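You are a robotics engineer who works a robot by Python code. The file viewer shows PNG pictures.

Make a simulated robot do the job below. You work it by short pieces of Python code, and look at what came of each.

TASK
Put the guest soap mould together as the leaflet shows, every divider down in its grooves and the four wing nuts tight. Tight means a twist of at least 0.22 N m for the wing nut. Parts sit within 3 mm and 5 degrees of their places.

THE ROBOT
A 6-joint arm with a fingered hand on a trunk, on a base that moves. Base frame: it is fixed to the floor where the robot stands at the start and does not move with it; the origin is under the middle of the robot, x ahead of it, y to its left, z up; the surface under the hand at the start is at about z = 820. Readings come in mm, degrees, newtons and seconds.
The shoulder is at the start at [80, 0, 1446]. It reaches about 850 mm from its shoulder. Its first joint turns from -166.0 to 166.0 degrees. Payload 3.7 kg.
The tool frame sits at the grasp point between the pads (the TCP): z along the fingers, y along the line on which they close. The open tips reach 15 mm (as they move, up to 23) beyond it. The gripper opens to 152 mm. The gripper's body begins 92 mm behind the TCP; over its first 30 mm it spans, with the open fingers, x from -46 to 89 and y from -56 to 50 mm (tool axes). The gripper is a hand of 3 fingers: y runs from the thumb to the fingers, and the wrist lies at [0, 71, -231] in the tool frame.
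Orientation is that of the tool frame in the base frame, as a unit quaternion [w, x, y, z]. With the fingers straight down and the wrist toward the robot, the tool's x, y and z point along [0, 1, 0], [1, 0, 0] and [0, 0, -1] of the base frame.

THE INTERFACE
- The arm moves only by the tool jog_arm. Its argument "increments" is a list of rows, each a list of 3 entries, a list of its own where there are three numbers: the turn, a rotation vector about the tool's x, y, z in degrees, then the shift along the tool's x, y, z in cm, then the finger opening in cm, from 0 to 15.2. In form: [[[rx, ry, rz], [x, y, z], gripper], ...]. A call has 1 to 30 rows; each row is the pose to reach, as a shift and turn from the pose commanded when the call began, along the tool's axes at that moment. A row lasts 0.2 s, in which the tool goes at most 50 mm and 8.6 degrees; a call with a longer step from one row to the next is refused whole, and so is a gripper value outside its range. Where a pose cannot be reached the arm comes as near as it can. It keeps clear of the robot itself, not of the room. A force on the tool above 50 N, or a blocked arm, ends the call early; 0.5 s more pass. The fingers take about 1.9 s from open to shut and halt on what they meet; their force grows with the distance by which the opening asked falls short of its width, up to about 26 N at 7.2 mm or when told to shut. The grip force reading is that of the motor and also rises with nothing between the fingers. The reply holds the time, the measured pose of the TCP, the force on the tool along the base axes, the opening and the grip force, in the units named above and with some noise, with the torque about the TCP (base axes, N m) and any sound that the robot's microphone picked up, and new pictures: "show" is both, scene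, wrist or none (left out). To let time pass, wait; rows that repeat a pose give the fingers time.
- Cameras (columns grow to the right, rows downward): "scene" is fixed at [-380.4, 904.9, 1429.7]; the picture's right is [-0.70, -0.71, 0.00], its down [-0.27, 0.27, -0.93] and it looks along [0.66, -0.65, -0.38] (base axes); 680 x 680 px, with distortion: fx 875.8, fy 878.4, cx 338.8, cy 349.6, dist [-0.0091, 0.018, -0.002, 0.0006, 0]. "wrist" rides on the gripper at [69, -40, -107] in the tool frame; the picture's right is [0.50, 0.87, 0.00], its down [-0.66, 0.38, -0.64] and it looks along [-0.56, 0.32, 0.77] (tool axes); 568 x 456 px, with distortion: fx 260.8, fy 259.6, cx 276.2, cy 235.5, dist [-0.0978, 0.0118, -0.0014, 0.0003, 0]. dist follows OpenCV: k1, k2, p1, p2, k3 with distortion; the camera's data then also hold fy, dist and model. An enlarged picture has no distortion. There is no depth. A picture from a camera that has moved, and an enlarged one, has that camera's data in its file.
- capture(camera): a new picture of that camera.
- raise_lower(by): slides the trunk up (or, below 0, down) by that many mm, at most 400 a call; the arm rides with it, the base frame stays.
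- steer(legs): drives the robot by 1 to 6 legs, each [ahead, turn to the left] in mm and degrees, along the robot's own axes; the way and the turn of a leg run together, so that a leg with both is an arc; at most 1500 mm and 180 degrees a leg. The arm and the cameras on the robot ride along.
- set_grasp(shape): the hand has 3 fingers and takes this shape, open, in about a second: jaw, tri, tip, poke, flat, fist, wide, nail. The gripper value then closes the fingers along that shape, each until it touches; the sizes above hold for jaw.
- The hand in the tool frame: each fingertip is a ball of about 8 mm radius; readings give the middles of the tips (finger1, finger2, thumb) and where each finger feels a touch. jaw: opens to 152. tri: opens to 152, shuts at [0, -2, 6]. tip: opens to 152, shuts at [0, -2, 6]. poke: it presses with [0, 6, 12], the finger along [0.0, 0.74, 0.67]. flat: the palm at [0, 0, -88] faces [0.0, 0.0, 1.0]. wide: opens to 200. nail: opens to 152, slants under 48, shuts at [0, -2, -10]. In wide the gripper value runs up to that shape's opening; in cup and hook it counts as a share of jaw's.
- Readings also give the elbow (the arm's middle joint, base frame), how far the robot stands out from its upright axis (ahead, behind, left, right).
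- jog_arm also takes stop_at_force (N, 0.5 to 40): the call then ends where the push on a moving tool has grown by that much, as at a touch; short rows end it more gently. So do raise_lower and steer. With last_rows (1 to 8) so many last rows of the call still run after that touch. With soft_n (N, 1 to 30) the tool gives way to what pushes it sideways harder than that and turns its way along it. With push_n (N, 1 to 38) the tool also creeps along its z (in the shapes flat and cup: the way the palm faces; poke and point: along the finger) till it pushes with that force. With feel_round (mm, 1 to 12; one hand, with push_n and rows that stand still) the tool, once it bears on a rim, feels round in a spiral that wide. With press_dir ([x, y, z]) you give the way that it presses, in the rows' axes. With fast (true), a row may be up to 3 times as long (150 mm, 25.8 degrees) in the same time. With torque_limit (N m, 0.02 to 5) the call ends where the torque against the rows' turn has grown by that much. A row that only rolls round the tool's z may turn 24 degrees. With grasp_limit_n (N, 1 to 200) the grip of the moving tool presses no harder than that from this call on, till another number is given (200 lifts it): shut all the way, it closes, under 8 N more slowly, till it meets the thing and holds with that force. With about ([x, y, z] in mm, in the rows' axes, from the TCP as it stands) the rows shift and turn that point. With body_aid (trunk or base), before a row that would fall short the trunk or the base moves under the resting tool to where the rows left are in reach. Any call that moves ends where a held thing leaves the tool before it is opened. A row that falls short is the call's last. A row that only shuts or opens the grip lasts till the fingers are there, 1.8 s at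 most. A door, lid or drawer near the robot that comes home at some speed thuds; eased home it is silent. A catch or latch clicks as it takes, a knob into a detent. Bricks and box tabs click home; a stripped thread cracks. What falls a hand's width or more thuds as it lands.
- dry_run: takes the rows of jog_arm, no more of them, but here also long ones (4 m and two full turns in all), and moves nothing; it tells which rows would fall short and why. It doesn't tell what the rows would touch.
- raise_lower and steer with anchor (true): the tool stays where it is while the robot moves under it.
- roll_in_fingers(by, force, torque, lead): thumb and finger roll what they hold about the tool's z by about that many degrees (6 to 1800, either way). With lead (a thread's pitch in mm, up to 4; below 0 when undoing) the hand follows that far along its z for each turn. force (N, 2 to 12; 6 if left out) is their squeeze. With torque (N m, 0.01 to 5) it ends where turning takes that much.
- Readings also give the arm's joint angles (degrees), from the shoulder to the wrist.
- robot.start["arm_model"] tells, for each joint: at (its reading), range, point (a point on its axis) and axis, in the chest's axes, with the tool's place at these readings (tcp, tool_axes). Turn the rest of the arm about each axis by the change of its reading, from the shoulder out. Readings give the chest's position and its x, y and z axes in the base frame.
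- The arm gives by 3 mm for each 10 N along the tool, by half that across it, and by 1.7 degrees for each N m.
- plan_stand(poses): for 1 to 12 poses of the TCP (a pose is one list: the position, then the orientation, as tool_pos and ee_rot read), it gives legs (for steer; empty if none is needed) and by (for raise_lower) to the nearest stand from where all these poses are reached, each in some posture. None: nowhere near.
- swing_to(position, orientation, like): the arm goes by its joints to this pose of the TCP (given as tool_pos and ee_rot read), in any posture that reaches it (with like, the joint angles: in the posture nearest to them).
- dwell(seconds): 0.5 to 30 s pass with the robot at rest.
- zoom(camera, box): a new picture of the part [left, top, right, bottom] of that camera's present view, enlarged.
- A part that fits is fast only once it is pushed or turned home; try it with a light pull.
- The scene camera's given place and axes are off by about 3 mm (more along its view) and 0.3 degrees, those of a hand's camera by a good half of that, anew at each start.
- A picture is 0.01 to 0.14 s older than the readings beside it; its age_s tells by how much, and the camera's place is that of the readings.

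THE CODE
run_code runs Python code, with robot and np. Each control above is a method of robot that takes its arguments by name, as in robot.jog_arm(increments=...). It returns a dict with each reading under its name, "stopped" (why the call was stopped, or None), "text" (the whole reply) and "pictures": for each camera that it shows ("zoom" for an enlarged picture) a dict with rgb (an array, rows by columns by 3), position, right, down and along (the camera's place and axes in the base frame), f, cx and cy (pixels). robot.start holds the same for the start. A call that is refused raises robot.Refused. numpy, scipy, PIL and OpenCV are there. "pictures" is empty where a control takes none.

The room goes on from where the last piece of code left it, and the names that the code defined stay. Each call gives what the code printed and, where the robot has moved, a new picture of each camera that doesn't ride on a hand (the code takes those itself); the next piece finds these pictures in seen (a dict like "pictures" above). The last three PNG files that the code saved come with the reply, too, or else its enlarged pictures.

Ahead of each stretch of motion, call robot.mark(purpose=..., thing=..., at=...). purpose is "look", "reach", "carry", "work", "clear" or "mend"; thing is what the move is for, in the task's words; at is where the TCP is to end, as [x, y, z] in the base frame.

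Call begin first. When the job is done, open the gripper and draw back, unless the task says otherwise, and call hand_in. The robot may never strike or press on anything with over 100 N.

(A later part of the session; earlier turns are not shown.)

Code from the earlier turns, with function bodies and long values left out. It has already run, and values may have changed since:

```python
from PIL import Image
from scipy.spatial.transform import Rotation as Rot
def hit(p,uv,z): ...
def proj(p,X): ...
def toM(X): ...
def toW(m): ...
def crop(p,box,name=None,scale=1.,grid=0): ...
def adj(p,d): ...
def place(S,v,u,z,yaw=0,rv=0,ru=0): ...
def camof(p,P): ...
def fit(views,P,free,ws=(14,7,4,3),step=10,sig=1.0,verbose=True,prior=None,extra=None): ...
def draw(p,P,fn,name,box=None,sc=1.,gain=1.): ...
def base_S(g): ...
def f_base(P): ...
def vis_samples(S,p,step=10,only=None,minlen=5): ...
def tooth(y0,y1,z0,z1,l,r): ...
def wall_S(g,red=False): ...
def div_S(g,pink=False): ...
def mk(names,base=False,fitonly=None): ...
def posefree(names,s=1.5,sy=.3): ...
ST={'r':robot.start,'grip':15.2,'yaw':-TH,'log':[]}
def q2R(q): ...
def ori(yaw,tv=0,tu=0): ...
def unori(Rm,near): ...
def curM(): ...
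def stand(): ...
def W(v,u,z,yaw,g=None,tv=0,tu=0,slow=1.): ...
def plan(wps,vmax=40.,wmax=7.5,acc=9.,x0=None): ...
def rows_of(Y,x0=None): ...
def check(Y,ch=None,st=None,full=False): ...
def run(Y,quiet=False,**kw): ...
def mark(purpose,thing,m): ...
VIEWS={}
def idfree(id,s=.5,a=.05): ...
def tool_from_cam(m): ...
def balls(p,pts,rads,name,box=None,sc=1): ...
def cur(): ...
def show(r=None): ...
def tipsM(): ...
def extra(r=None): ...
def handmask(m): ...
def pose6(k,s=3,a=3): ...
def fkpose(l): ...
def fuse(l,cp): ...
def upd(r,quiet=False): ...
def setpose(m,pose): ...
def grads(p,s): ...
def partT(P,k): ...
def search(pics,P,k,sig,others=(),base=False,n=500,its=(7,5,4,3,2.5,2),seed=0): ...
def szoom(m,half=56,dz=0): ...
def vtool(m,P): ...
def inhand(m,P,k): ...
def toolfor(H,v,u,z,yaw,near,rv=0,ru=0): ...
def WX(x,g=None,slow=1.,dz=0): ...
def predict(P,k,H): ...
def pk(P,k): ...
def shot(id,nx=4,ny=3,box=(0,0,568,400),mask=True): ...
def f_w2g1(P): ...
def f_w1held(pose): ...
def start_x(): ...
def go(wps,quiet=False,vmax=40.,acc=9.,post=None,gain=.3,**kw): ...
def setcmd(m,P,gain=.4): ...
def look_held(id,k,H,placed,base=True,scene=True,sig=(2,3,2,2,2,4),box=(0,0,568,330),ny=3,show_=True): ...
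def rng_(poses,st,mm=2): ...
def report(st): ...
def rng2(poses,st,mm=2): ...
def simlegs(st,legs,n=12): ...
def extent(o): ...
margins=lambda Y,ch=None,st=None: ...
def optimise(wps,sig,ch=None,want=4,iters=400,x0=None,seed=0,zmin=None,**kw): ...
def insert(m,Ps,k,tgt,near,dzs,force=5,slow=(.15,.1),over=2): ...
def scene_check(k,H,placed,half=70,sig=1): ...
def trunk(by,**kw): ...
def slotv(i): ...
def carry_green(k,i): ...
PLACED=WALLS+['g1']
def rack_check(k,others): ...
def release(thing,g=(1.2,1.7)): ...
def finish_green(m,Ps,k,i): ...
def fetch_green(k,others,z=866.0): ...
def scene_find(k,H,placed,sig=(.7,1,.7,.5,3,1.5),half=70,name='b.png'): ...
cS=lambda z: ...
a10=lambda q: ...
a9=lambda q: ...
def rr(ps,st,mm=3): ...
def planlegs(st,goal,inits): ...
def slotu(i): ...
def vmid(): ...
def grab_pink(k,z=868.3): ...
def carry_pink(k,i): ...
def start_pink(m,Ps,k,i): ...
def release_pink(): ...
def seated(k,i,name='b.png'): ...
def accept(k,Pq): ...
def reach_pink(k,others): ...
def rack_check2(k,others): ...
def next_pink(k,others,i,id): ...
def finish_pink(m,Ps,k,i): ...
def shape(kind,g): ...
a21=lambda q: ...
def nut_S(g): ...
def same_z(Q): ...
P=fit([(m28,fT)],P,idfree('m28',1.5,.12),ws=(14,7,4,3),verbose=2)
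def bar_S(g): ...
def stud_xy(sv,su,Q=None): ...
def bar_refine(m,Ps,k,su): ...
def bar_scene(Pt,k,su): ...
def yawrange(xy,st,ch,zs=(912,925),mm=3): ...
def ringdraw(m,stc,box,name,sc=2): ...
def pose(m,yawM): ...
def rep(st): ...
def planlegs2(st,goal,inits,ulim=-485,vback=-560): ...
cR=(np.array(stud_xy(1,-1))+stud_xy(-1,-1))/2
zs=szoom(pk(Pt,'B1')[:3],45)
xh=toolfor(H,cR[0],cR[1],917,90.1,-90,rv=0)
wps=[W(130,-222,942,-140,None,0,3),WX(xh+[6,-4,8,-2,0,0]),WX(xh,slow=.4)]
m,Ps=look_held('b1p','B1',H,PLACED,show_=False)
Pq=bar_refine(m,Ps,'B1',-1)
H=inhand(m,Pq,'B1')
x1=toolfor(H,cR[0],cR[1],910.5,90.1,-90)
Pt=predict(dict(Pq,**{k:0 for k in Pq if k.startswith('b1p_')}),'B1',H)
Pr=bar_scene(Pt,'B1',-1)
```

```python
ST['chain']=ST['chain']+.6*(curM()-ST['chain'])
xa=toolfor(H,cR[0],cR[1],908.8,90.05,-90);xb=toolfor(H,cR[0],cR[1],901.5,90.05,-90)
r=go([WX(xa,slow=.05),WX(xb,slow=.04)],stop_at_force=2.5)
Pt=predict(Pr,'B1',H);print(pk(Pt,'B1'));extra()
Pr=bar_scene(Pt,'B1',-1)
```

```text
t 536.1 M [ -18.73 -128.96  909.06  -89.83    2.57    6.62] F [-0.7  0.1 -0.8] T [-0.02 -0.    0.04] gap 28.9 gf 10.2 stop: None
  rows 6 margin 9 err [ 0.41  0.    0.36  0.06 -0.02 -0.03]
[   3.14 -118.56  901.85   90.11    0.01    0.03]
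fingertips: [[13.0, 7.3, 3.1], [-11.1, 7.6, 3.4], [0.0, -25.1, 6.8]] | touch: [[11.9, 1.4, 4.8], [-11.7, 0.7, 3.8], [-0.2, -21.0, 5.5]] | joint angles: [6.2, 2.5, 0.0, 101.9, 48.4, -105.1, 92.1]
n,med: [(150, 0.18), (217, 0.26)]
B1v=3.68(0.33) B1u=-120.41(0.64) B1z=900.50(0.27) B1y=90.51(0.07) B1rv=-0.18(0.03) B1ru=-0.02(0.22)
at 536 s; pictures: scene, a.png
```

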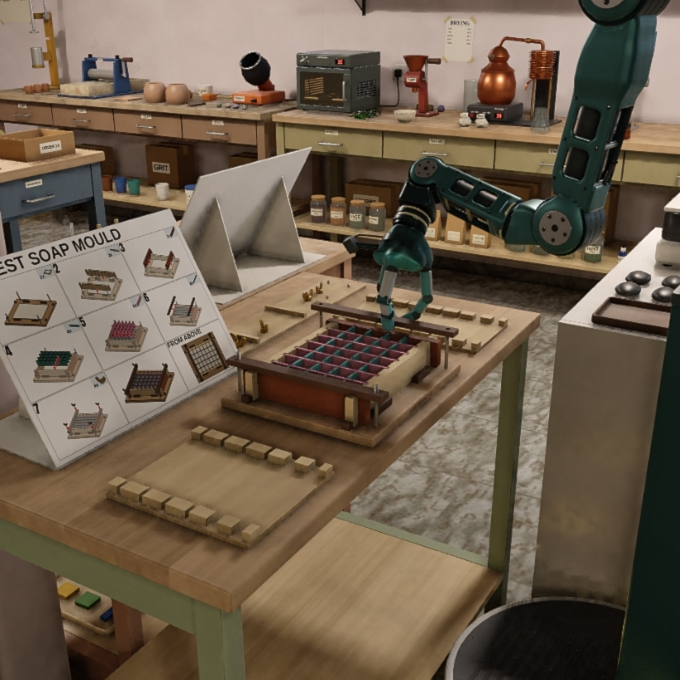

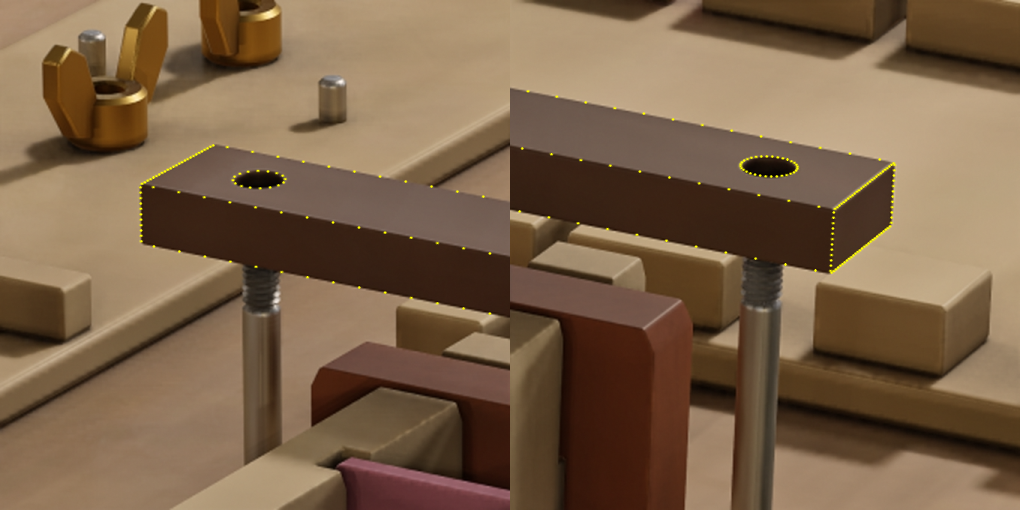

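```python
xb=toolfor(H,cR[0]-.3,cR[1]+.4,885.2,90.0,-90)
r=go([WX(xb,slow=.07)],stop_at_force=2.5)
Pt=predict(Pr,'B1',H);print(pk(Pt,'B1'));extra();print(tipsM().round(1))
Pr=bar_scene(Pt,'B1',-1)
```

```text
t 537.8 M [ -18.75 -127.9   897.03  -89.78    2.61    6.73] F [ 0.4 -0.3  0.6] T [ 0.01  0.03 -0.03] gap 28.8 gf 9.4 stop: stopped in row 6: the force on the tool changed by as much as was asked; the commanded pose now lies on the row's line, as far along as the tool got
  rows 6 margin 11 err [0.58 0.75 0.06 0.14 0.02 0.08]
[   3.12 -117.47  889.85   90.16   -0.04   -0.07]
fingertips: [[13.0, 7.3, 3.1], [-11.1, 7.6, 3.4], [0.0, -25.1, 6.8]] | touch: [[12.0, 0.6, 4.2], [-12.1, 0.9, 3.5], [-0.1, -21.5, 5.2]] | joint angles: [6.1, 2.3, 0.0, 99.6, 48.0, -103.4, 90.2] | stopped in row 6: the force on the tool changed by as much as was asked; the commanded pose now lies on the row's line, as far along as the tool got
[[  -5.6 -134.8  893.7]
 [ -29.6 -135.1  892.3]
 [ -18.6 -102.2  893.2]]
n,med: [(152, 0.33), (223, 0.42)]
B1v=3.12(0.33) B1u=-117.61(0.64) B1z=889.86(0.27) B1y=90.19(0.07) B1rv=-0.07(0.03) B1ru=-0.38(0.24)
at 538 s; pictures: scene, a.png
```

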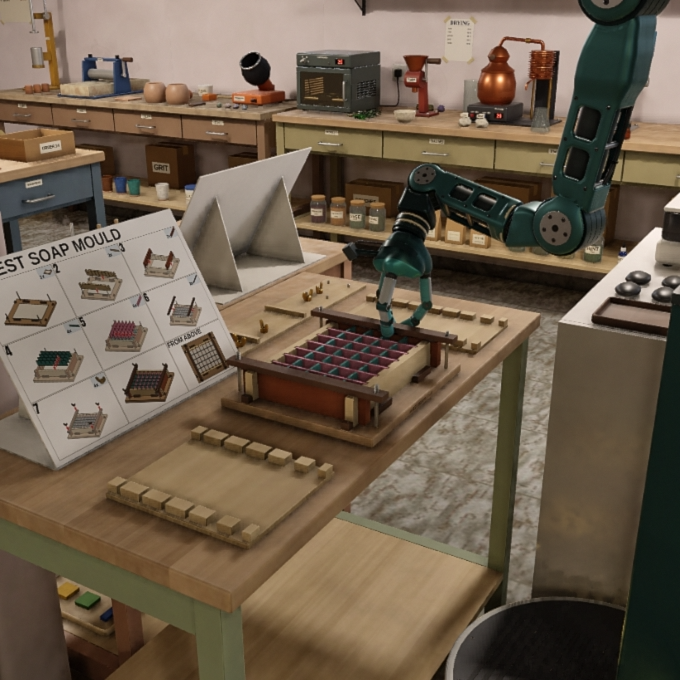

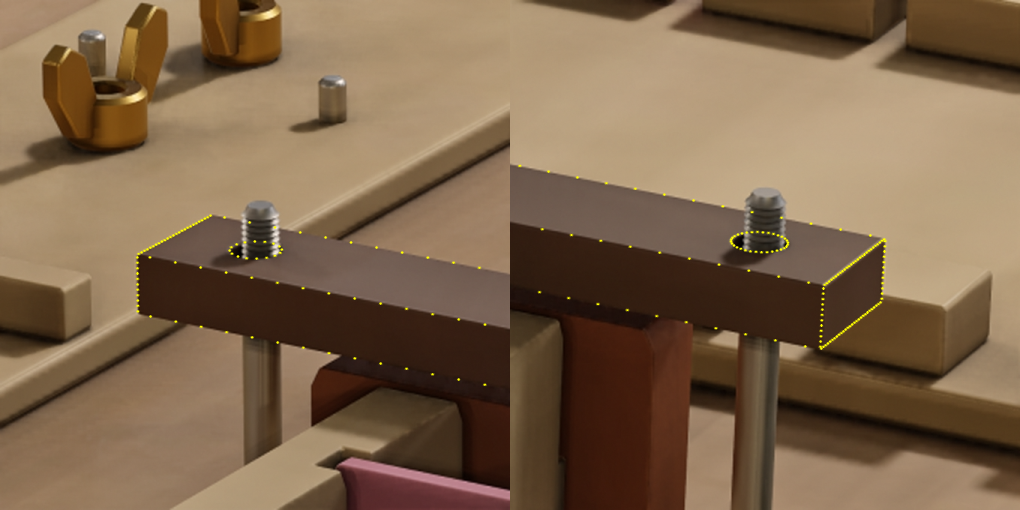

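```python
x=start_x();mark('clear','second dark bar',x+[0,0,25,0,0,0])
wps=[W(x[0]+2,x[1],x[2]+24,-90,4.2,2,5,.6),W(110,-127,975,-106,4.0),W(P['n2v'],P['n2u'],1005,-123.5,4.0)]
ST['grip']=4.2
Y=plan(wps,x0=x);Y=np.vstack([np.r_[x,4.2],Y]);check(Y,full=True)
print(rr([[P['n2v'],P['n2u'],z,-123.5,0,0] for z in (842,870)],stand()[0],5))
```

```text
[ -19. -129.  897.  -90.    3.    7.    4.] [   6.    2.  100.   48. -103.   90.] 12
[ -19. -129.  902.  -90.    2.    6.    4.] [   6.    2.  101.   48. -104.   91.] 11
[ -18. -129.  915.  -90.    2.    5.    4.] [   5.    3.  103.   47. -106.   94.] 9
[  -9. -129.  934.  -91.    2.    4.    4.] [   4.    5.  105.   47. -108.   99.] 7
[  16. -128.  948.  -94.    1.    2.    4.] [   2.    9.  103.   45. -107.  104.] 8
[  50. -128.  960.  -98.    0.    1.    4.] [   1.   15.   99.   43. -105.  108.] 10
[  86. -127.  969. -103.    0.    0.    4.] [  -0.   20.   92.   40. -101.  112.] 14
[ 122. -127.  978. -107.    0.    0.    4.] [ -1.  26.  85.  39. -97. 115.] 18
[ 158. -127.  987. -112.    0.    0.    4.] [ -1.  32.  77.  37. -93. 117.] 22
[ 194. -127.  995. -116.    0.    0.    4.] [ -2.  38.  67.  36. -87. 118.] 28
[ 222. -127. 1000. -119.    0.    0.    4.] [ -2.  44.  58.  35. -82. 118.] 33
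[ 243. -127. 1003. -121.    0.    0.    4.] [ -2.  48.  49.  35. -77. 118.] 29
[ 256. -127. 1004. -123.    0.    0.    4.] [ -2.  52.  41.  35. -73. 117.] 21
[ 261. -127. 1005. -124.    0.    0.    4.] [ -2.  54.  38.  35. -71. 117.] 18
14 rows; min margin 7.1 at row 3; max joint step 10
(950, 1300)
at 538 s; pictures: none, as the robot has not moved
```

```python
go(Y)
mark('reach','wing nut',[P['n2v'],P['n2u'],843])
Pr=bar_scene(dict(Pr,B1z=885,B1rv=0,B1ru=0),'B1',-1)
P.update({k:Pr[k] for k in Pr if k.startswith('B1')});PLACED.append('B1') if 'B1' not in PLACED else None
trunk(-138)
m=shot('n2h',4,3,(0,0,568,400))
fw=mk(['n1','n2'],False)
Q=fit([(m,fw)],P,idfree('n2h',.8,.1)|{'n1v':.7,'n1u':.7,'n1y':3,'n2v':.7,'n2u':.7,'n2y':3},ws=(10,6,4),step=5,verbose=2)
draw(m,Q,fw,'b.png',(0,0,2200,1300),.55,1.2)
print({k:round(P[k],1) for k in ['a0','z0','a1','z1','a2','z2','a3','z3','a4','z4','a5','z5','z6']})
```

```text
t 541.6 M [ 260.3  -126.32 1005.72 -123.32    0.15   -0.03] F [-0.6  0.2 -0.5] T [ 0.01  0.04 -0.03] gap 41.1 gf 0.0 stop: None
  rows 14 margin 7 err [-0.98  0.2   0.72  0.18  0.15 -0.03]
n,med: [(149, 0.32), (222, 0.52)]
B1v=2.51(0.33) B1u=-118.18(0.65) B1z=885.64(0.28) B1y=90.06(0.07) B1rv=0.06(0.03) B1ru=-0.31(0.24)
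t 544.0 M [ 260.88 -126.79  867.8  -123.36    0.24   -0.01] F [-0.1  0.   0.5] T [0.01 0.02 0.  ] gap 41.1 gf 0.1 stop: None
chain err [-0.11 -0.33  0.58  0.08  0.19  0.  ] ((np.float64(-416.1130944016113), np.float64(-167.17006756768026), np.float64(-3.610120895838614)), np.float64(1300.6))
n,med: [(18, 0.15)]
n2h_x=0.15(0.67) n2h_y=-0.26(0.53) n2h_z=0.04(0.76) n2h_a=0.01(0.10) n2h_b=0.01(0.10) n2h_c=0.01(0.10) n1v=258.47(0.57) n1u=-44.50(0.62) n1y=-13.19(2.34) n2v=261.28(0.70) n2u=-126.52(0.70) n2y=-33.47(3.00)
{'a0': 5.3, 'z0': 3.6, 'a1': 11.7, 'z1': 4.2, 'a2': 17.9, 'z2': 13.4, 'a3': 17.8, 'z3': 20.5, 'a4': 13.8, 'z4': 22.3, 'a5': 9.0, 'z5': 19.4, 'z6': 9.8}
at 544 s; pictures: scene, a.png, b.png
```

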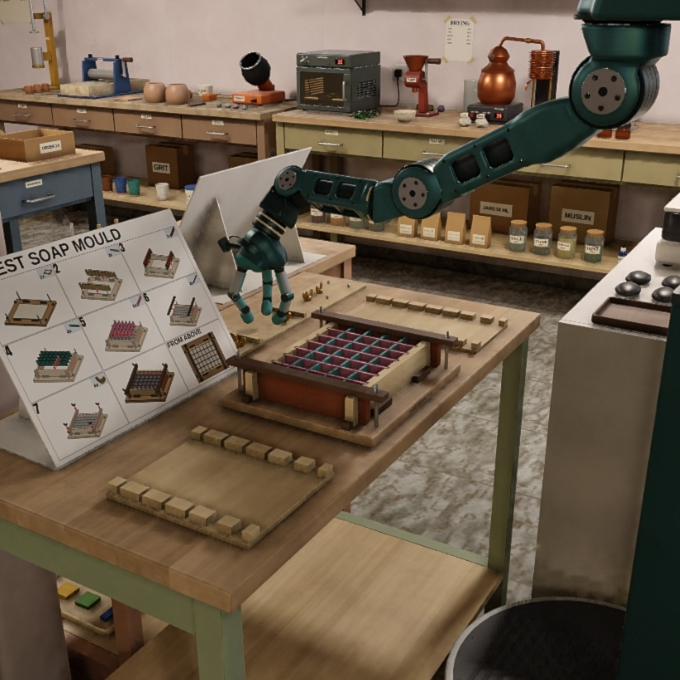

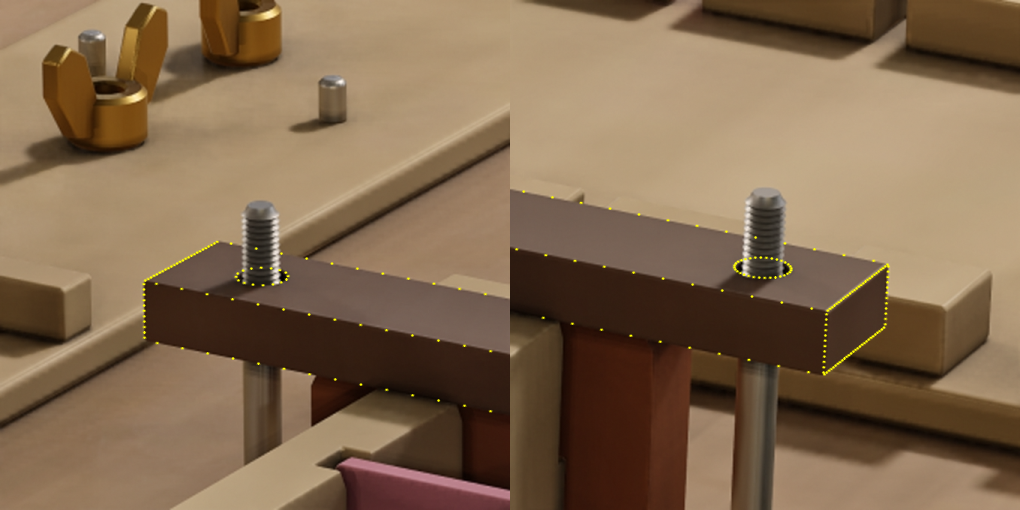

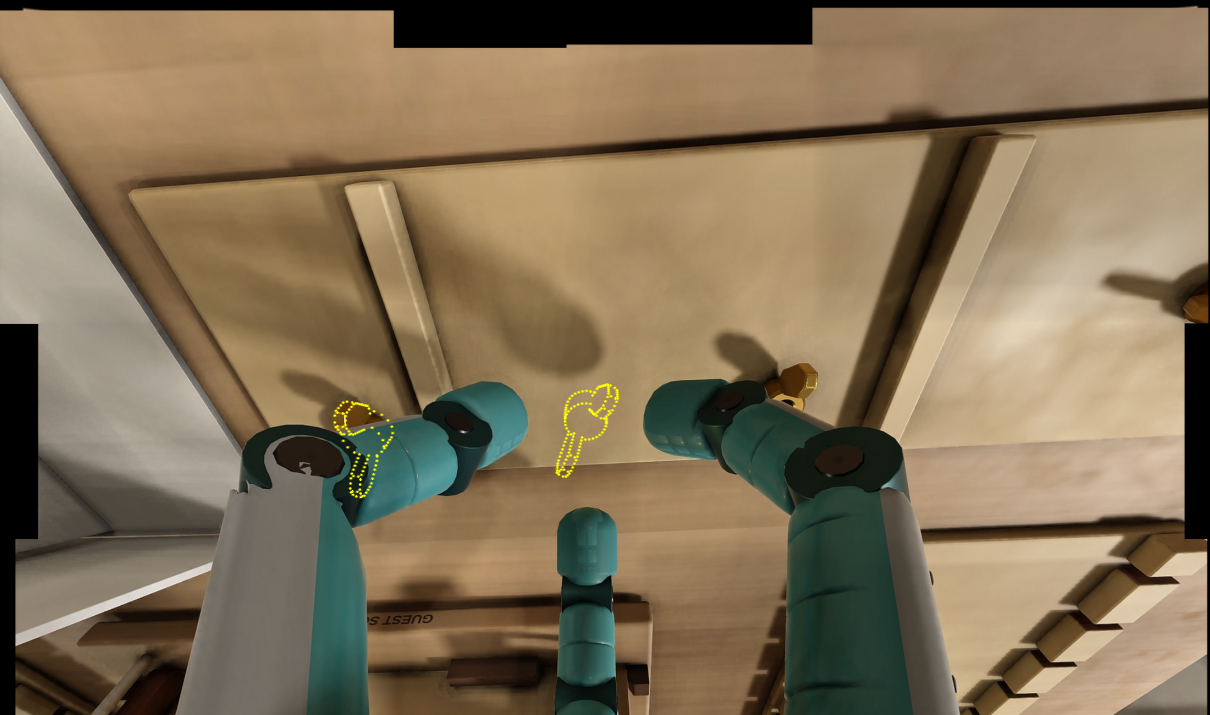

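```python
zs=szoom([265,-150,840],56);draw(zs,P,mk(['n1','n2','n3','n4'],False),'a.png',sc=1.5)
crop(m,(1200,550,1700,900),'b.png',2)
print(toM(hit(m,(790/.55,402/.55),837)))
```

```text
[ 263.53 -195.14  837.  ]
at 544 s; pictures: a.png, b.png
```

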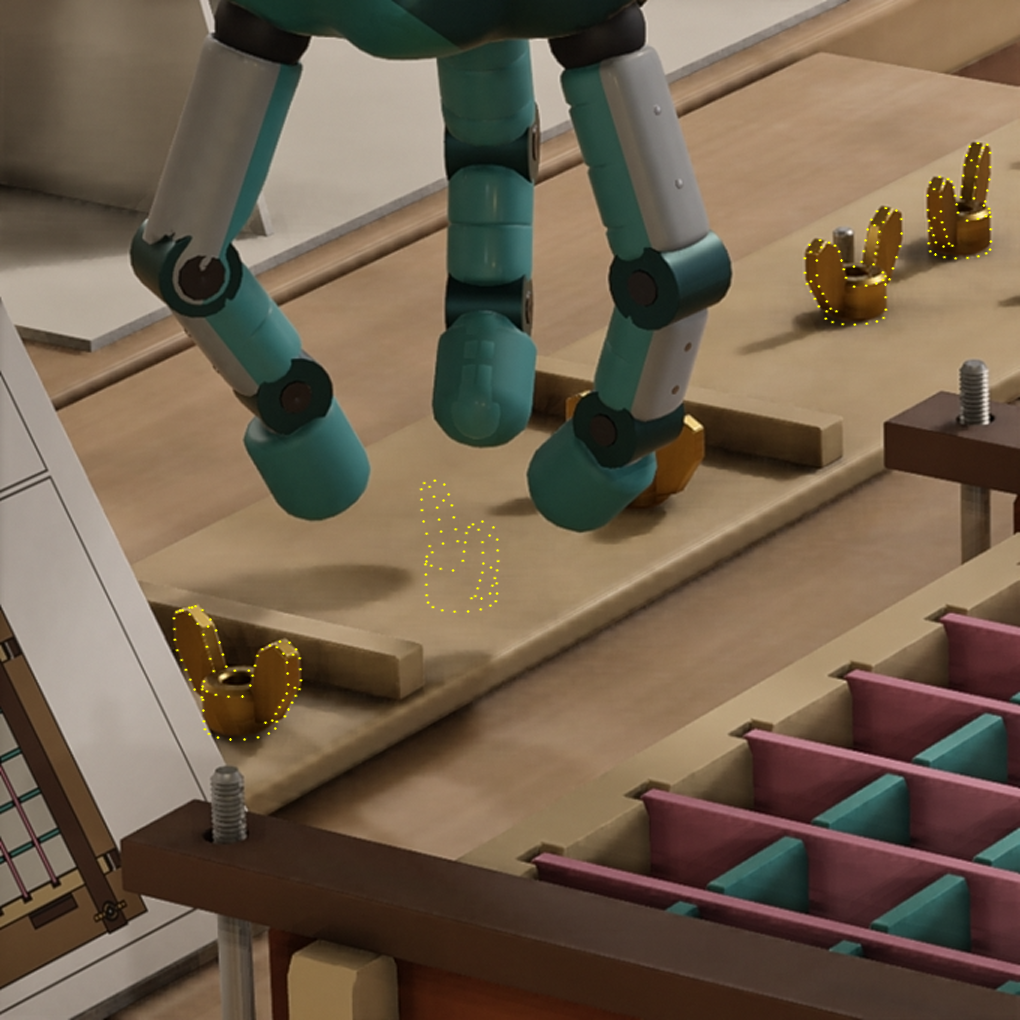

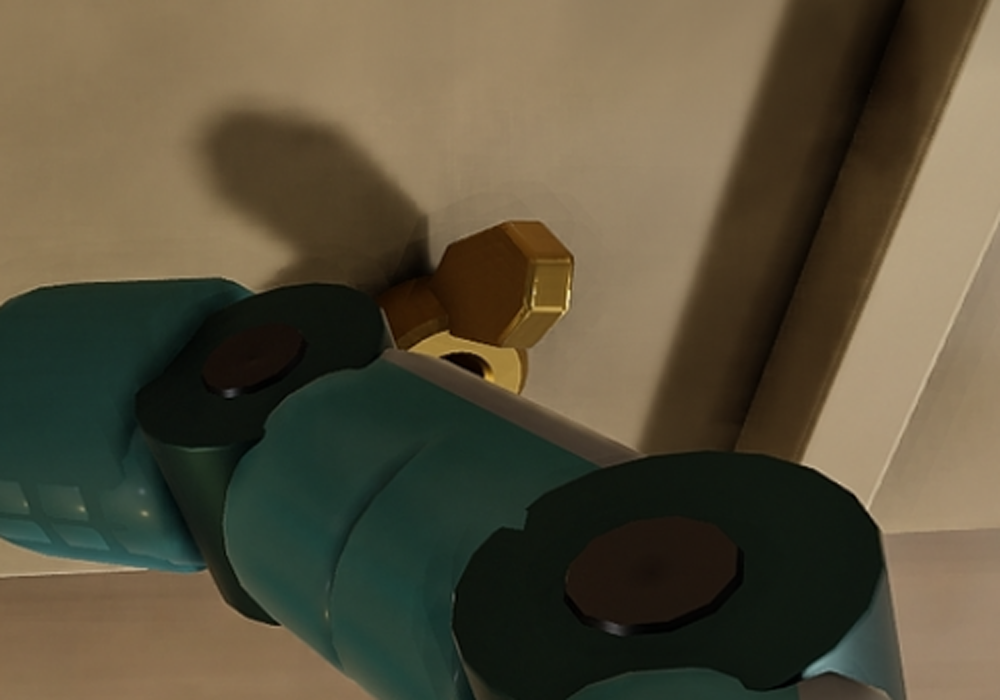

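```python
for l in ST['log'][-4:]: print(l['text'].replace('\n',' | ')[:900]);print()
ims=[]
for id in ('b1h','b1l'):
    mm=VIEWS[id];c=proj(camof(mm,P),toW([261,-126,838]))[0];b=(int(c[0]-150),int(c[1]-150),int(c[0]+150),int(c[1]+150))
    draw(mm,P,mk(['n1','n2'],False),'t.png',b,1.8,1.3);ims.append(np.array(Image.open('t.png')))
import os;os.remove('t.png');Image.fromarray(np.hstack(ims)).save('a.png')
Q=dict(P,n2v=263,n2u=-192,n2y=0)
Q=search([m,zs],Q,'n2',(3,3,.3,25,.1,.1),n=300);draw(zs,Q,mk(['n2'],False),'b.png',(330,220,560,400),4);print(pk(Q,'n2'))
```

```text
time_s: 536.1 | tool_pos: [564.1, -164.9, 910.0] | ee_rot: [-0.06, 0.99, 0.129, 0.014] | wrist_force: [-0.7, -0.1, -0.8] | ft_torque: [-0.02, -0.01, 0.04] | finger_gap: 28.9 | grip_force: 10.2 | shape: jaw | fingertips: [[13.0, 7.3, 3.1], [-11.1, 7.6, 3.4], [0.0, -25.1, 6.8]] | touch: [[11.9, 1.4, 4.8], [-11.7, 0.7, 3.8], [-0.2, -21.0, 5.5]] | joint angles: [6.2, 2.5, 0.0, 101.9, 48.4, -105.1, 92.1] | elbow: [317.1, -283.9, 1099.5] | joints allow a turn about the tool's z of: [80.0, -10.0] | trunk travel left (down, up): [-798.0, 42.0] | robot x, y, heading: [187.5, -304.5, 11.0] | stands out: [482.0, 268.0, 304.0, 304.0] | chest position: [189.7, -302.9, 1437.7] | chest axes: [[0.9814, 0.1918, 0.0], [-0.1918, 0.9814, 0.0], [0.0, 0.0, 1.0]]

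time_s: 537.8 | tool_pos: [563.9, -162.9, 896.8] | ee_rot: [-0.062, 0.99, 0.129, 0.015] | wrist_force: [0.5, -0.2, 0.6] | ft_torque: [0.0, 0.03, -0.03] | finger_gap: 28.8 | grip_force: 9.4 | shape: jaw | fingertips: [[13.0, 7.3, 3.1], [-11.1, 7.6, 3.4], [0.0, -25.1, 6.8]] | touch: [[12.0, 0.6, 4.2], [-12.1, 0.9, 3.5], [-0.1, -21.5, 5.2]] | joint angles: [6.1, 2.3, 0.0, 99.6, 48.0, -103.4, 90.2] | elbow: [315.1, -281.5, 1097.2] | joints allow a turn about the tool's z of: [80.0, -20.0] | trunk travel left (down, up): [-798.0, 42.0] | robot x, y, heading: [187.5, -304.5, 11.0] | stands out: [482.0, 268.0, 304.0, 304.0] | chest position: [189.9, -302.9, 1437.7] | chest axes: [[0.9814, 0.1918, -0.0001], [-0.1918, 0.9814, 0.0], [0.0001, 0.0, 1.0]] | stopped in row 6: the force on the tool changed by as much as was asked; the commanded pose now lies on the row's line, as far along as the tool 

time_s: 541.6 | tool_pos: [833.8, -92.3, 1005.7] | ee_rot: [0.0, 0.987, -0.163, 0.002] | wrist_force: [-0.6, 0.1, -0.5] | ft_torque: [0.0, 0.04, -0.03] | finger_gap: 41.1 | grip_force: 0.0 | shape: jaw | fingertips: [[24.6, 14.4, 5.7], [-25.0, 14.2, 6.1], [-0.8, -29.3, 5.4]] | joint angles: [-2.3, 53.3, 0.0, 38.8, 35.0, -71.7, 116.8] | elbow: [553.5, -219.2, 1260.2] | joints allow a turn about the tool's z of: [40.0, -10.0] | trunk travel left (down, up): [-798.0, 42.0] | robot x, y, heading: [187.5, -304.5, 11.0] | stands out: [783.0, 268.0, 304.0, 304.0] | chest position: [189.8, -302.8, 1437.7] | chest axes: [[0.9814, 0.1918, -0.0001], [-0.1918, 0.9814, 0.0], [0.0001, 0.0, 1.0]]

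time_s: 544.0 | tool_pos: [833.4, -91.8, 868.6] | ee_rot: [0.0, 0.987, -0.163, 0.002] | wrist_force: [-0.1, 0.0, 0.5] | ft_torque: [0.01, 0.02, 0.0] | finger_gap: 41.1 | grip_force: 0.1 | shape: jaw | fingertips: [[24.6, 14.4, 5.7], [-25.0, 14.2, 6.1], [-0.8, -29.3, 5.4]] | joint angles: [-2.2, 53.4, 0.0, 38.3, 35.2, -71.3, 116.4] | elbow: [553.5, -218.6, 1124.6] | trunk travel left (down, up): [-660.0, 180.0] | robot x, y, heading: [187.5, -304.5, 11.0] | stands out: [783.0, 268.0, 304.0, 304.0] | chest position: [189.8, -302.6, 1300.6] | chest axes: [[0.9814, 0.1918, 0.0001], [-0.1918, 0.9814, 0.0], [-0.0001, 0.0, 1.0]]

[ 262.38 -195.07  827.35   -5.44   -0.      0.13]
at 544 s; pictures: a.png, b.png
```

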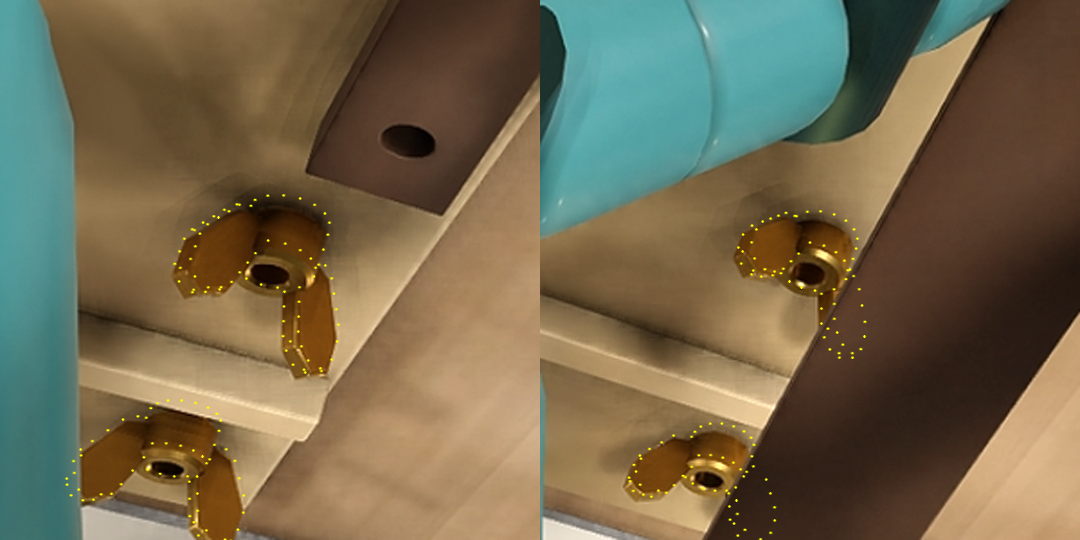

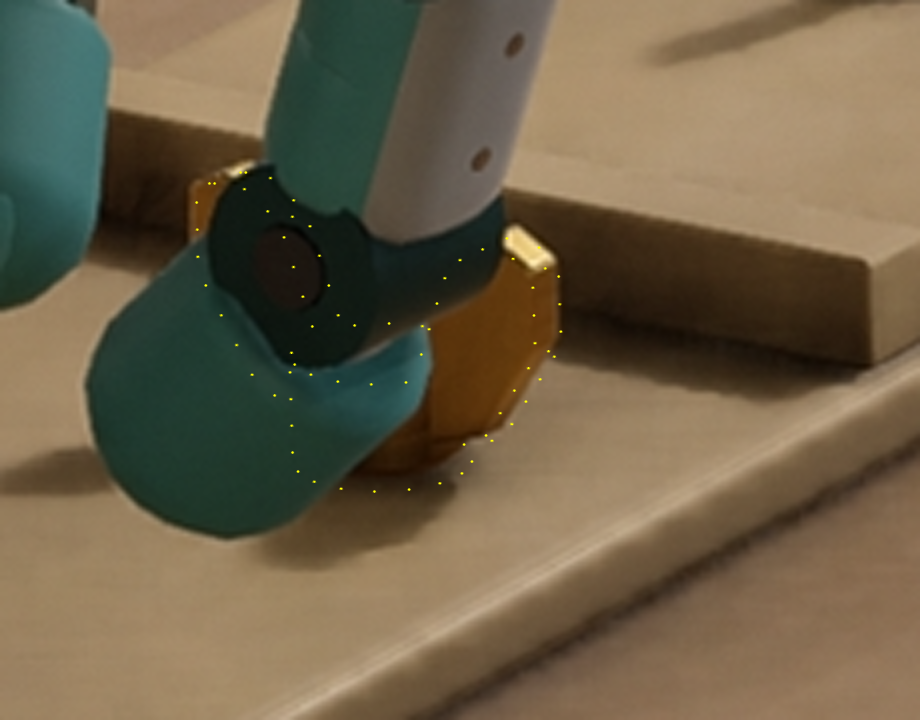

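```python
pc=camof(m,P)
for uv in ((972,138),(1035,136),(866,430),(905,425),(347,186),(394,182),(420,400),(448,398)):
    print(uv,toM(hit(pc,(uv[0]/.55,uv[1]/.55),837.3)).round(1))
for uv in ((946,137),(864,428)): print('foot',uv,toM(hit(pc,(uv[0]/.55,uv[1]/.55),827.6)).round(1))
zz=szoom([262,-195,838],20)
fw=mk(['n2'],False)
Q=fit([(m,fw),(zz,fw)],Q,{'n2v':2,'n2u':2,'n2y':6},ws=(8,5,3),step=4)
draw(m,Q,fw,'a.png',(1300,600,1600,820),3)
zall=szoom([0,0,870],135);draw(zall,P,mk(PLACED,True),'b.png',sc=1.7)
```

```text
(972, 138) [ 333.9 -225.1  837.3]
(1035, 136) [ 333.4 -240.1  837.3]
(866, 430) [ 251.8 -227.2  837.3]
(905, 425) [ 253.1 -240.4  837.3]
(347, 186) [333.4 -70.5 837.3]
(394, 182) [333.5 -82.7 837.3]
(420, 400) [273.1 -70.3 837.3]
(448, 398) [273.2 -80.1 837.3]
foot (946, 137) [ 334.  -224.8  827.6]
foot (864, 428) [ 246.4 -232.7  827.6]
n,med: [(112, 1.43), (224, 1.37)]
n2v=262.68(0.08) n2u=-195.17(0.10) n2y=-4.56(0.39)
at 544 s; pictures: a.png, b.png
```

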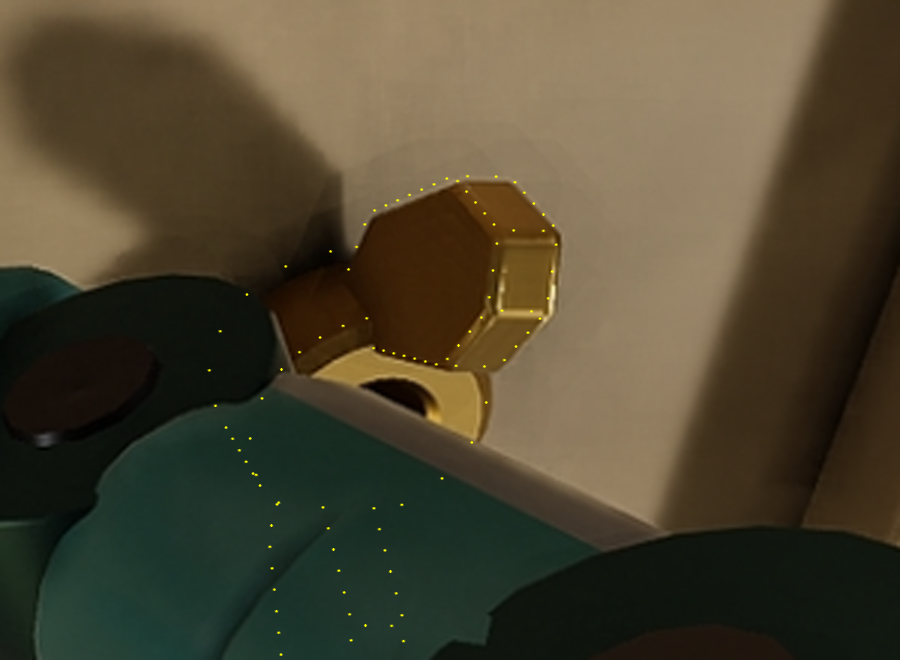

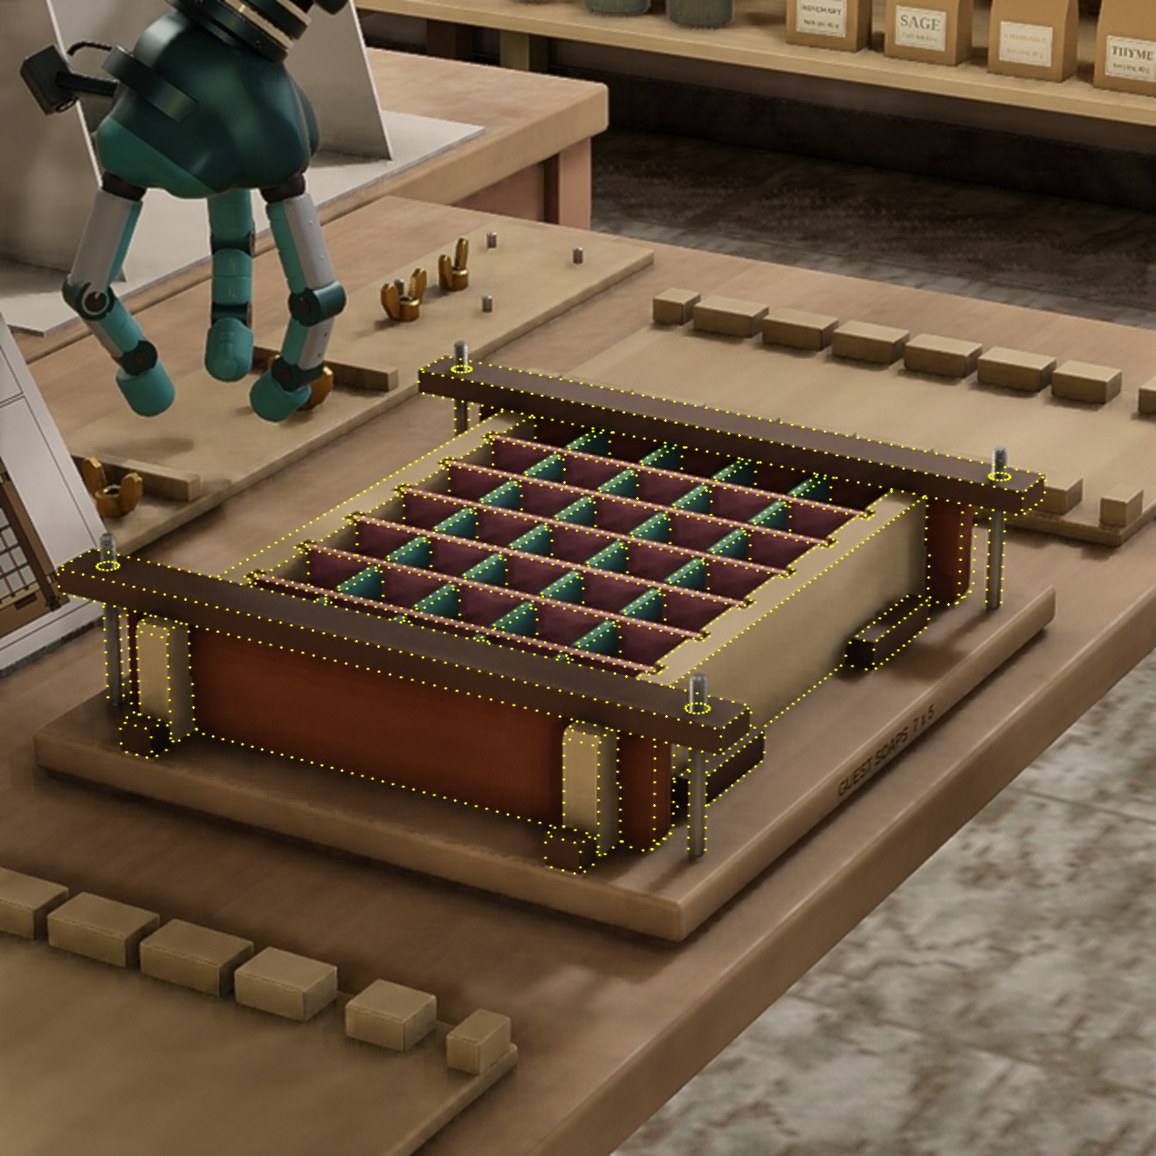

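```python
P.update(n2v=Q['n2v'],n2u=Q['n2u'],n2y=Q['n2y'],n2z=827.6,n2rv=0,n2ru=0)
def dirv(a): return np.array([np.cos(np.radians(a)),np.sin(np.radians(a))])
def npose(k,yaw,off,z,single):
    c=np.array([P[k+'v'],P[k+'u']])-off*dirv(single);return np.array([c[0],c[1],z,yaw,0,0])
yw=P['n2y']-150;xh=npose('n2',yw,4.3,868,yw+60)
mark('mend','wing nut',xh-[0,0,24,0,0,0])
go([W(261.5,-145,879,-132,3.6,slow=.6),W(262.5,-180,877,-150,2.9,slow=.6),WX(xh,2.8,slow=.4)])
print(tipsM().round(1));extra()
m=shot('n2i',4,3,(0,0,568,400));zz=szoom([262,-195,842],22)
Q=fit([(m,fw),(zz,fw)],P,idfree('n2i',.7,.1)|{'n2v':1,'n2u':1,'n2y':4},ws=(8,5,3),step=4,verbose=2)
draw(m,Q,fw,'a.png',(750,500,1450,1050),1.5);draw(zz,Q,fw,'b.png')
```

```text
t 546.4 M [ 263.95 -191.97  868.64 -154.65    0.39    0.01] F [-0.7  0.1 -0.7] T [-0.01  0.07 -0.02] gap 27.8 gf 0.0 stop: None
  rows 10 margin 19 err [ 0.93 -1.09  0.64 -0.09  0.39  0.01]
[[ 262.2 -213.8  862.5]
 [ 245.9 -179.3  862.4]
 [ 283.7 -182.   863. ]]
fingertips: [[19.0, 11.0, 6.1], [-19.2, 10.9, 6.1], [-0.6, -22.1, 5.8]] | joint angles: [1.7, 47.0, 0.0, 51.8, 21.4, -64.2, 145.9]
n,med: [(35, 0.3), (331, 0.63)]
n2i_x=0.49(0.30) n2i_y=-0.29(0.33) n2i_z=-0.04(0.68) n2i_a=0.02(0.09) n2i_b=0.02(0.09) n2i_c=0.01(0.10) n2v=262.66(0.08) n2u=-195.07(0.12) n2y=-4.45(0.34)
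at 546 s; pictures: scene, a.png, b.png
```

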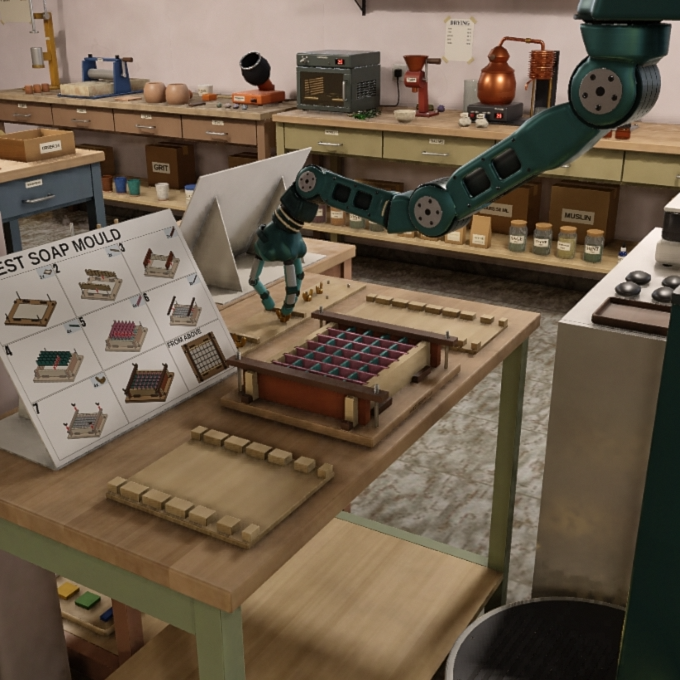

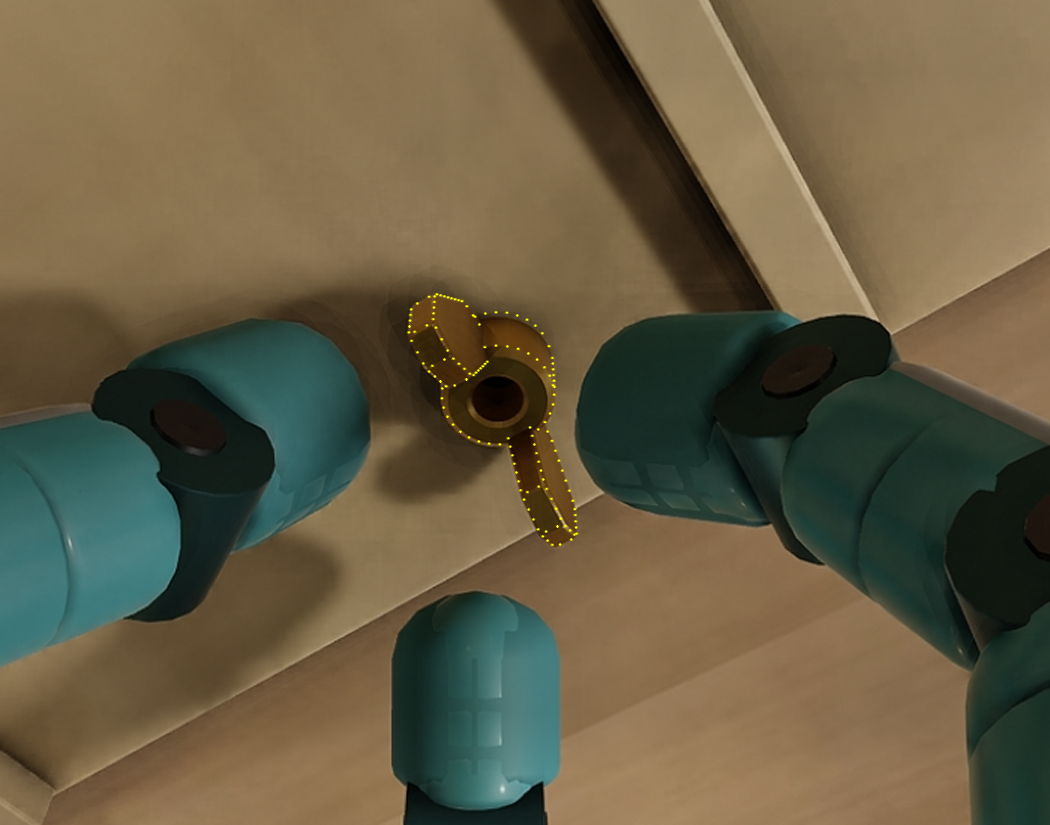

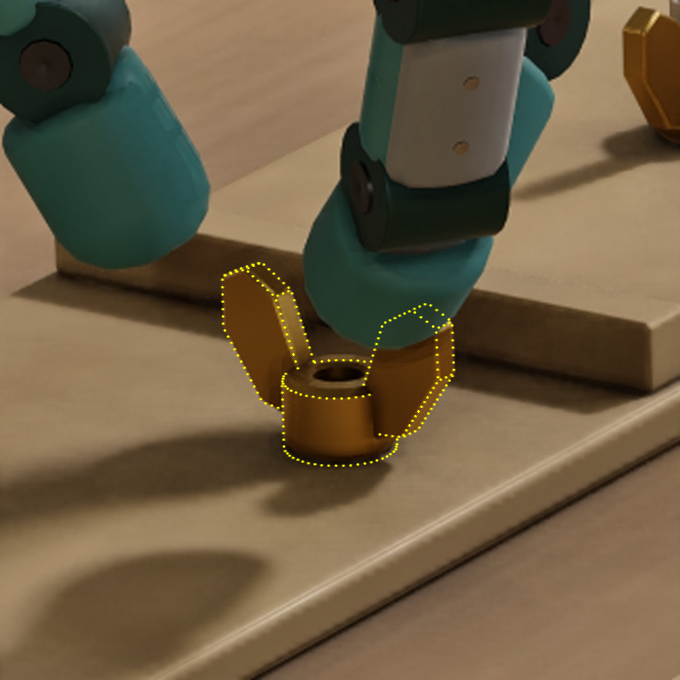

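```python
P.update(n2v=Q['n2v'],n2u=Q['n2u'],n2y=Q['n2y'])
setcmd(m,Q,.4)
x=npose('n2',yw,4.0,843.3,yw+60);mark('reach','wing nut',x)
r=go([WX(x+[0,0,6,0,0,0],slow=.2),WX(x,slow=.06)],stop_at_force=2.5)
print(tipsM().round(1));extra()
m=shot('n2j',4,3,(0,0,568,400));zz=szoom([262,-195,842],22)
Q=fit([(m,fw),(zz,fw)],P,idfree('n2j',.7,.1)|{'n2v':1,'n2u':1,'n2y':4},ws=(8,5,3),step=4,verbose=2)
draw(m,Q,fw,'a.png',(750,500,1450,1050),1.5);draw(zz,Q,fw,'b.png')
```

```text
visual tool [ 263.87 -192.58  868.47 -154.64    0.39   -0.02] minus fused [-0.08 -0.61 -0.18  0.01  0.   -0.03] minus chain [ 0.57 -1.37  0.27 -0.05  0.27 -0.02]
t 548.6 M [ 263.2  -190.31  843.53 -154.6    -0.16    0.09] F [0.4 0.2 0.7] T [ 0.02  0.01 -0.02] gap 27.6 gf 0.0 stop: stopped in row 6: the force on the tool changed by as much as was asked; the commanded pose now lies on the row's line, as far along as the tool got
  rows 6 margin 26 err [ 0.22  0.77  0.01 -0.04 -0.16  0.09]
[[ 261.4 -212.2  837.4]
 [ 245.1 -177.6  837.5]
 [ 282.9 -180.3  837.7]]
fingertips: [[19.0, 11.0, 6.1], [-19.2, 10.9, 6.1], [-0.6, -22.1, 5.8]] | joint angles: [1.6, 47.4, 0.0, 45.7, 22.4, -59.4, 143.8] | stopped in row 6: the force on the tool changed by as much as was asked; the commanded pose now lies on the row's line, as far along as the tool got
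n,med: [(24, 0.11), (219, 0.47)]
n2j_x=0.27(0.32) n2j_y=0.11(0.35) n2j_z=-0.03(0.70) n2j_a=-0.01(0.10) n2j_b=0.01(0.09) n2j_c=-0.00(0.10) n2v=262.88(0.11) n2u=-195.16(0.15) n2y=-5.30(0.48)
at 549 s; pictures: scene, a.png, b.png
```

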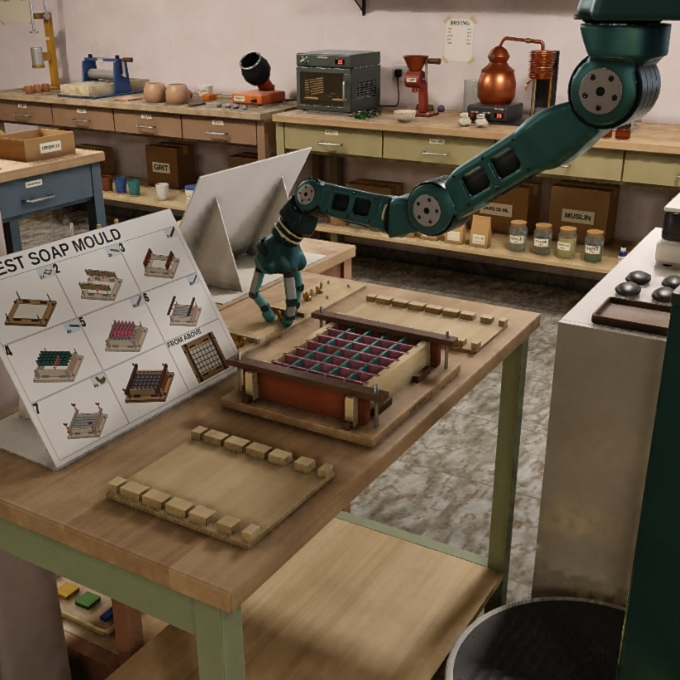

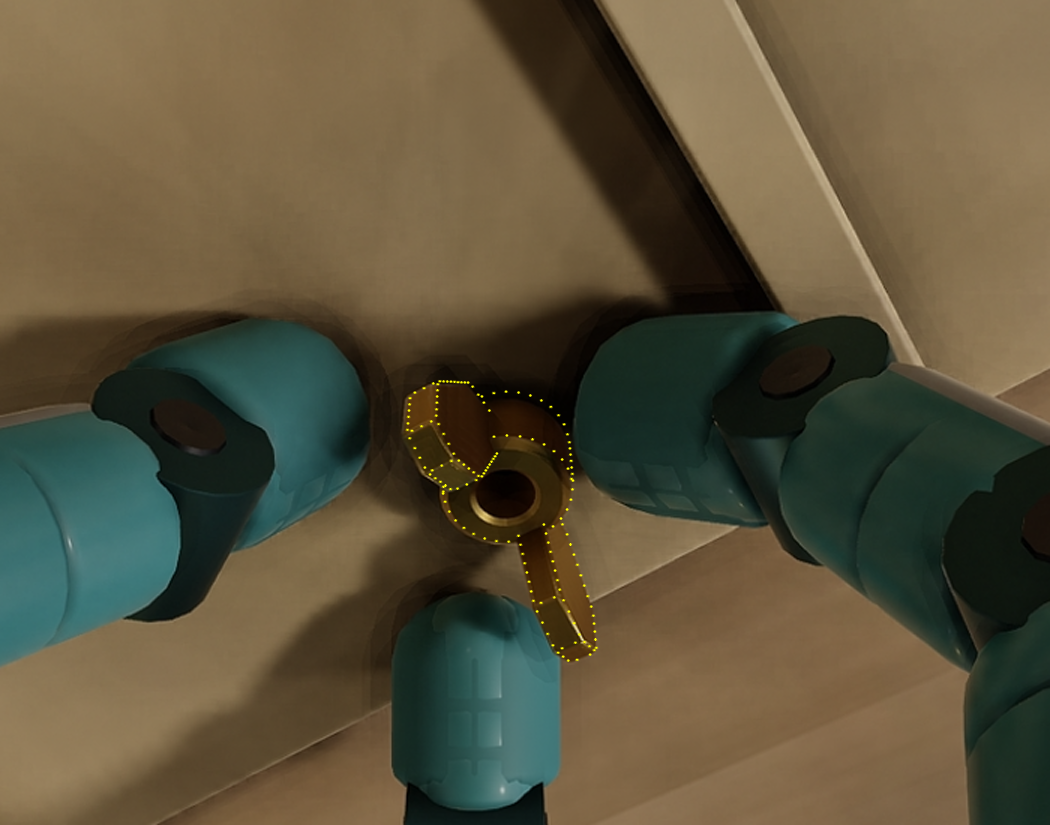

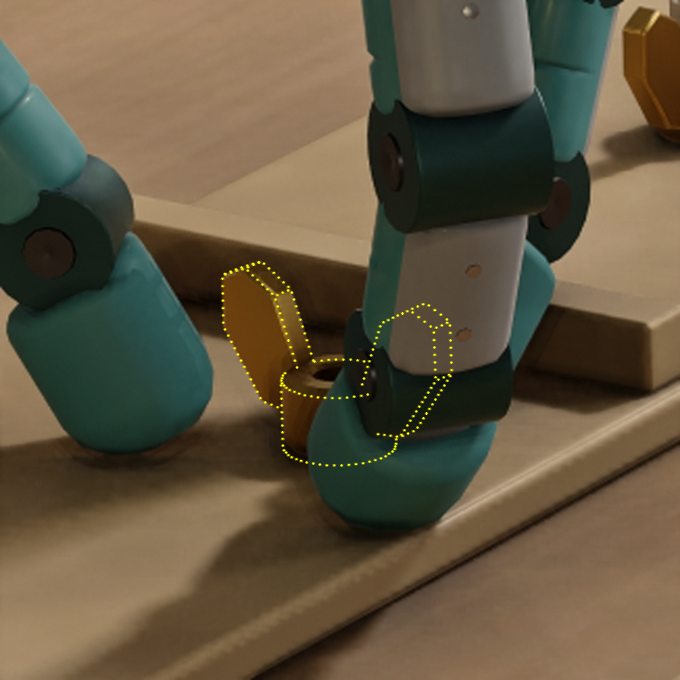

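```python
ST['chain']=curM()
Y=[np.r_[npose('n2',yw,2.8,843.9,yw+60),2.4],np.r_[npose('n2',yw,1.3,843.9,yw+60),1.95],np.r_[npose('n2',yw,1.3,843.9,yw+60),0]]
r=go(Y,grasp_limit_n=5)
print(tipsM().round(1));extra()
def nut_look(id,k,Pt,sig=(1.2,1.2,1,5,6,6),others=(),base=False,half=22,showp=True):
    m=shot(id,4,3,(0,0,568,400));zz=szoom(pk(Pt,k)[:3]+[0,0,10],half);fw=mk(list(others)+[k],2 if base else False,[k])
    if base: Pt=fit([(m,mk(list(others)+[k],True,list(others)))],Pt,idfree(id,.8,.1),ws=(8,4,3),verbose=2)
    Q=search([m],Pt,k,sig,others=others,base=base,n=300,its=(6,4,3,2))
    Q=fit([(m,fw)],Q,pose6(k,1.5,5),ws=(5,3,3),step=3,verbose=2)
    draw(m,Q,fw,'a.png',(850,600,1350,1000),2,1.3);draw(zz,Q,fw,'b.png');return m,zz,Q
m,zz,Q=nut_look('n2g','n2',P)
```

```text
t 549.8 M [ 261.5  -193.8   845.21 -154.56   -0.14    0.13] F [1.2 0.3 0.2] T [-0.01 -0.02  0.  ] gap 14.1 gf 0.0 stop: None
  rows 3 margin 26 err [-1.26 -0.03  1.31  0.   -0.14  0.13]
[[ 260.4 -213.   839.4]
 [ 246.3 -183.   839.2]
 [ 272.3 -188.6  839.7]]
fingertips: [[16.9, 9.2, 5.8], [-16.3, 9.1, 6.1], [0.0, -12.0, 5.5]] | joint angles: [2.0, 47.0, 0.0, 46.8, 22.6, -60.2, 143.6]
n,med: [(39, 0.2)]
n2v=259.18(1.01) n2u=-198.05(0.99) n2z=827.72(1.14) n2y=-6.72(2.70) n2rv=0.93(1.64) n2ru=2.47(4.39)
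at 550 s; pictures: scene, a.png, b.png
```

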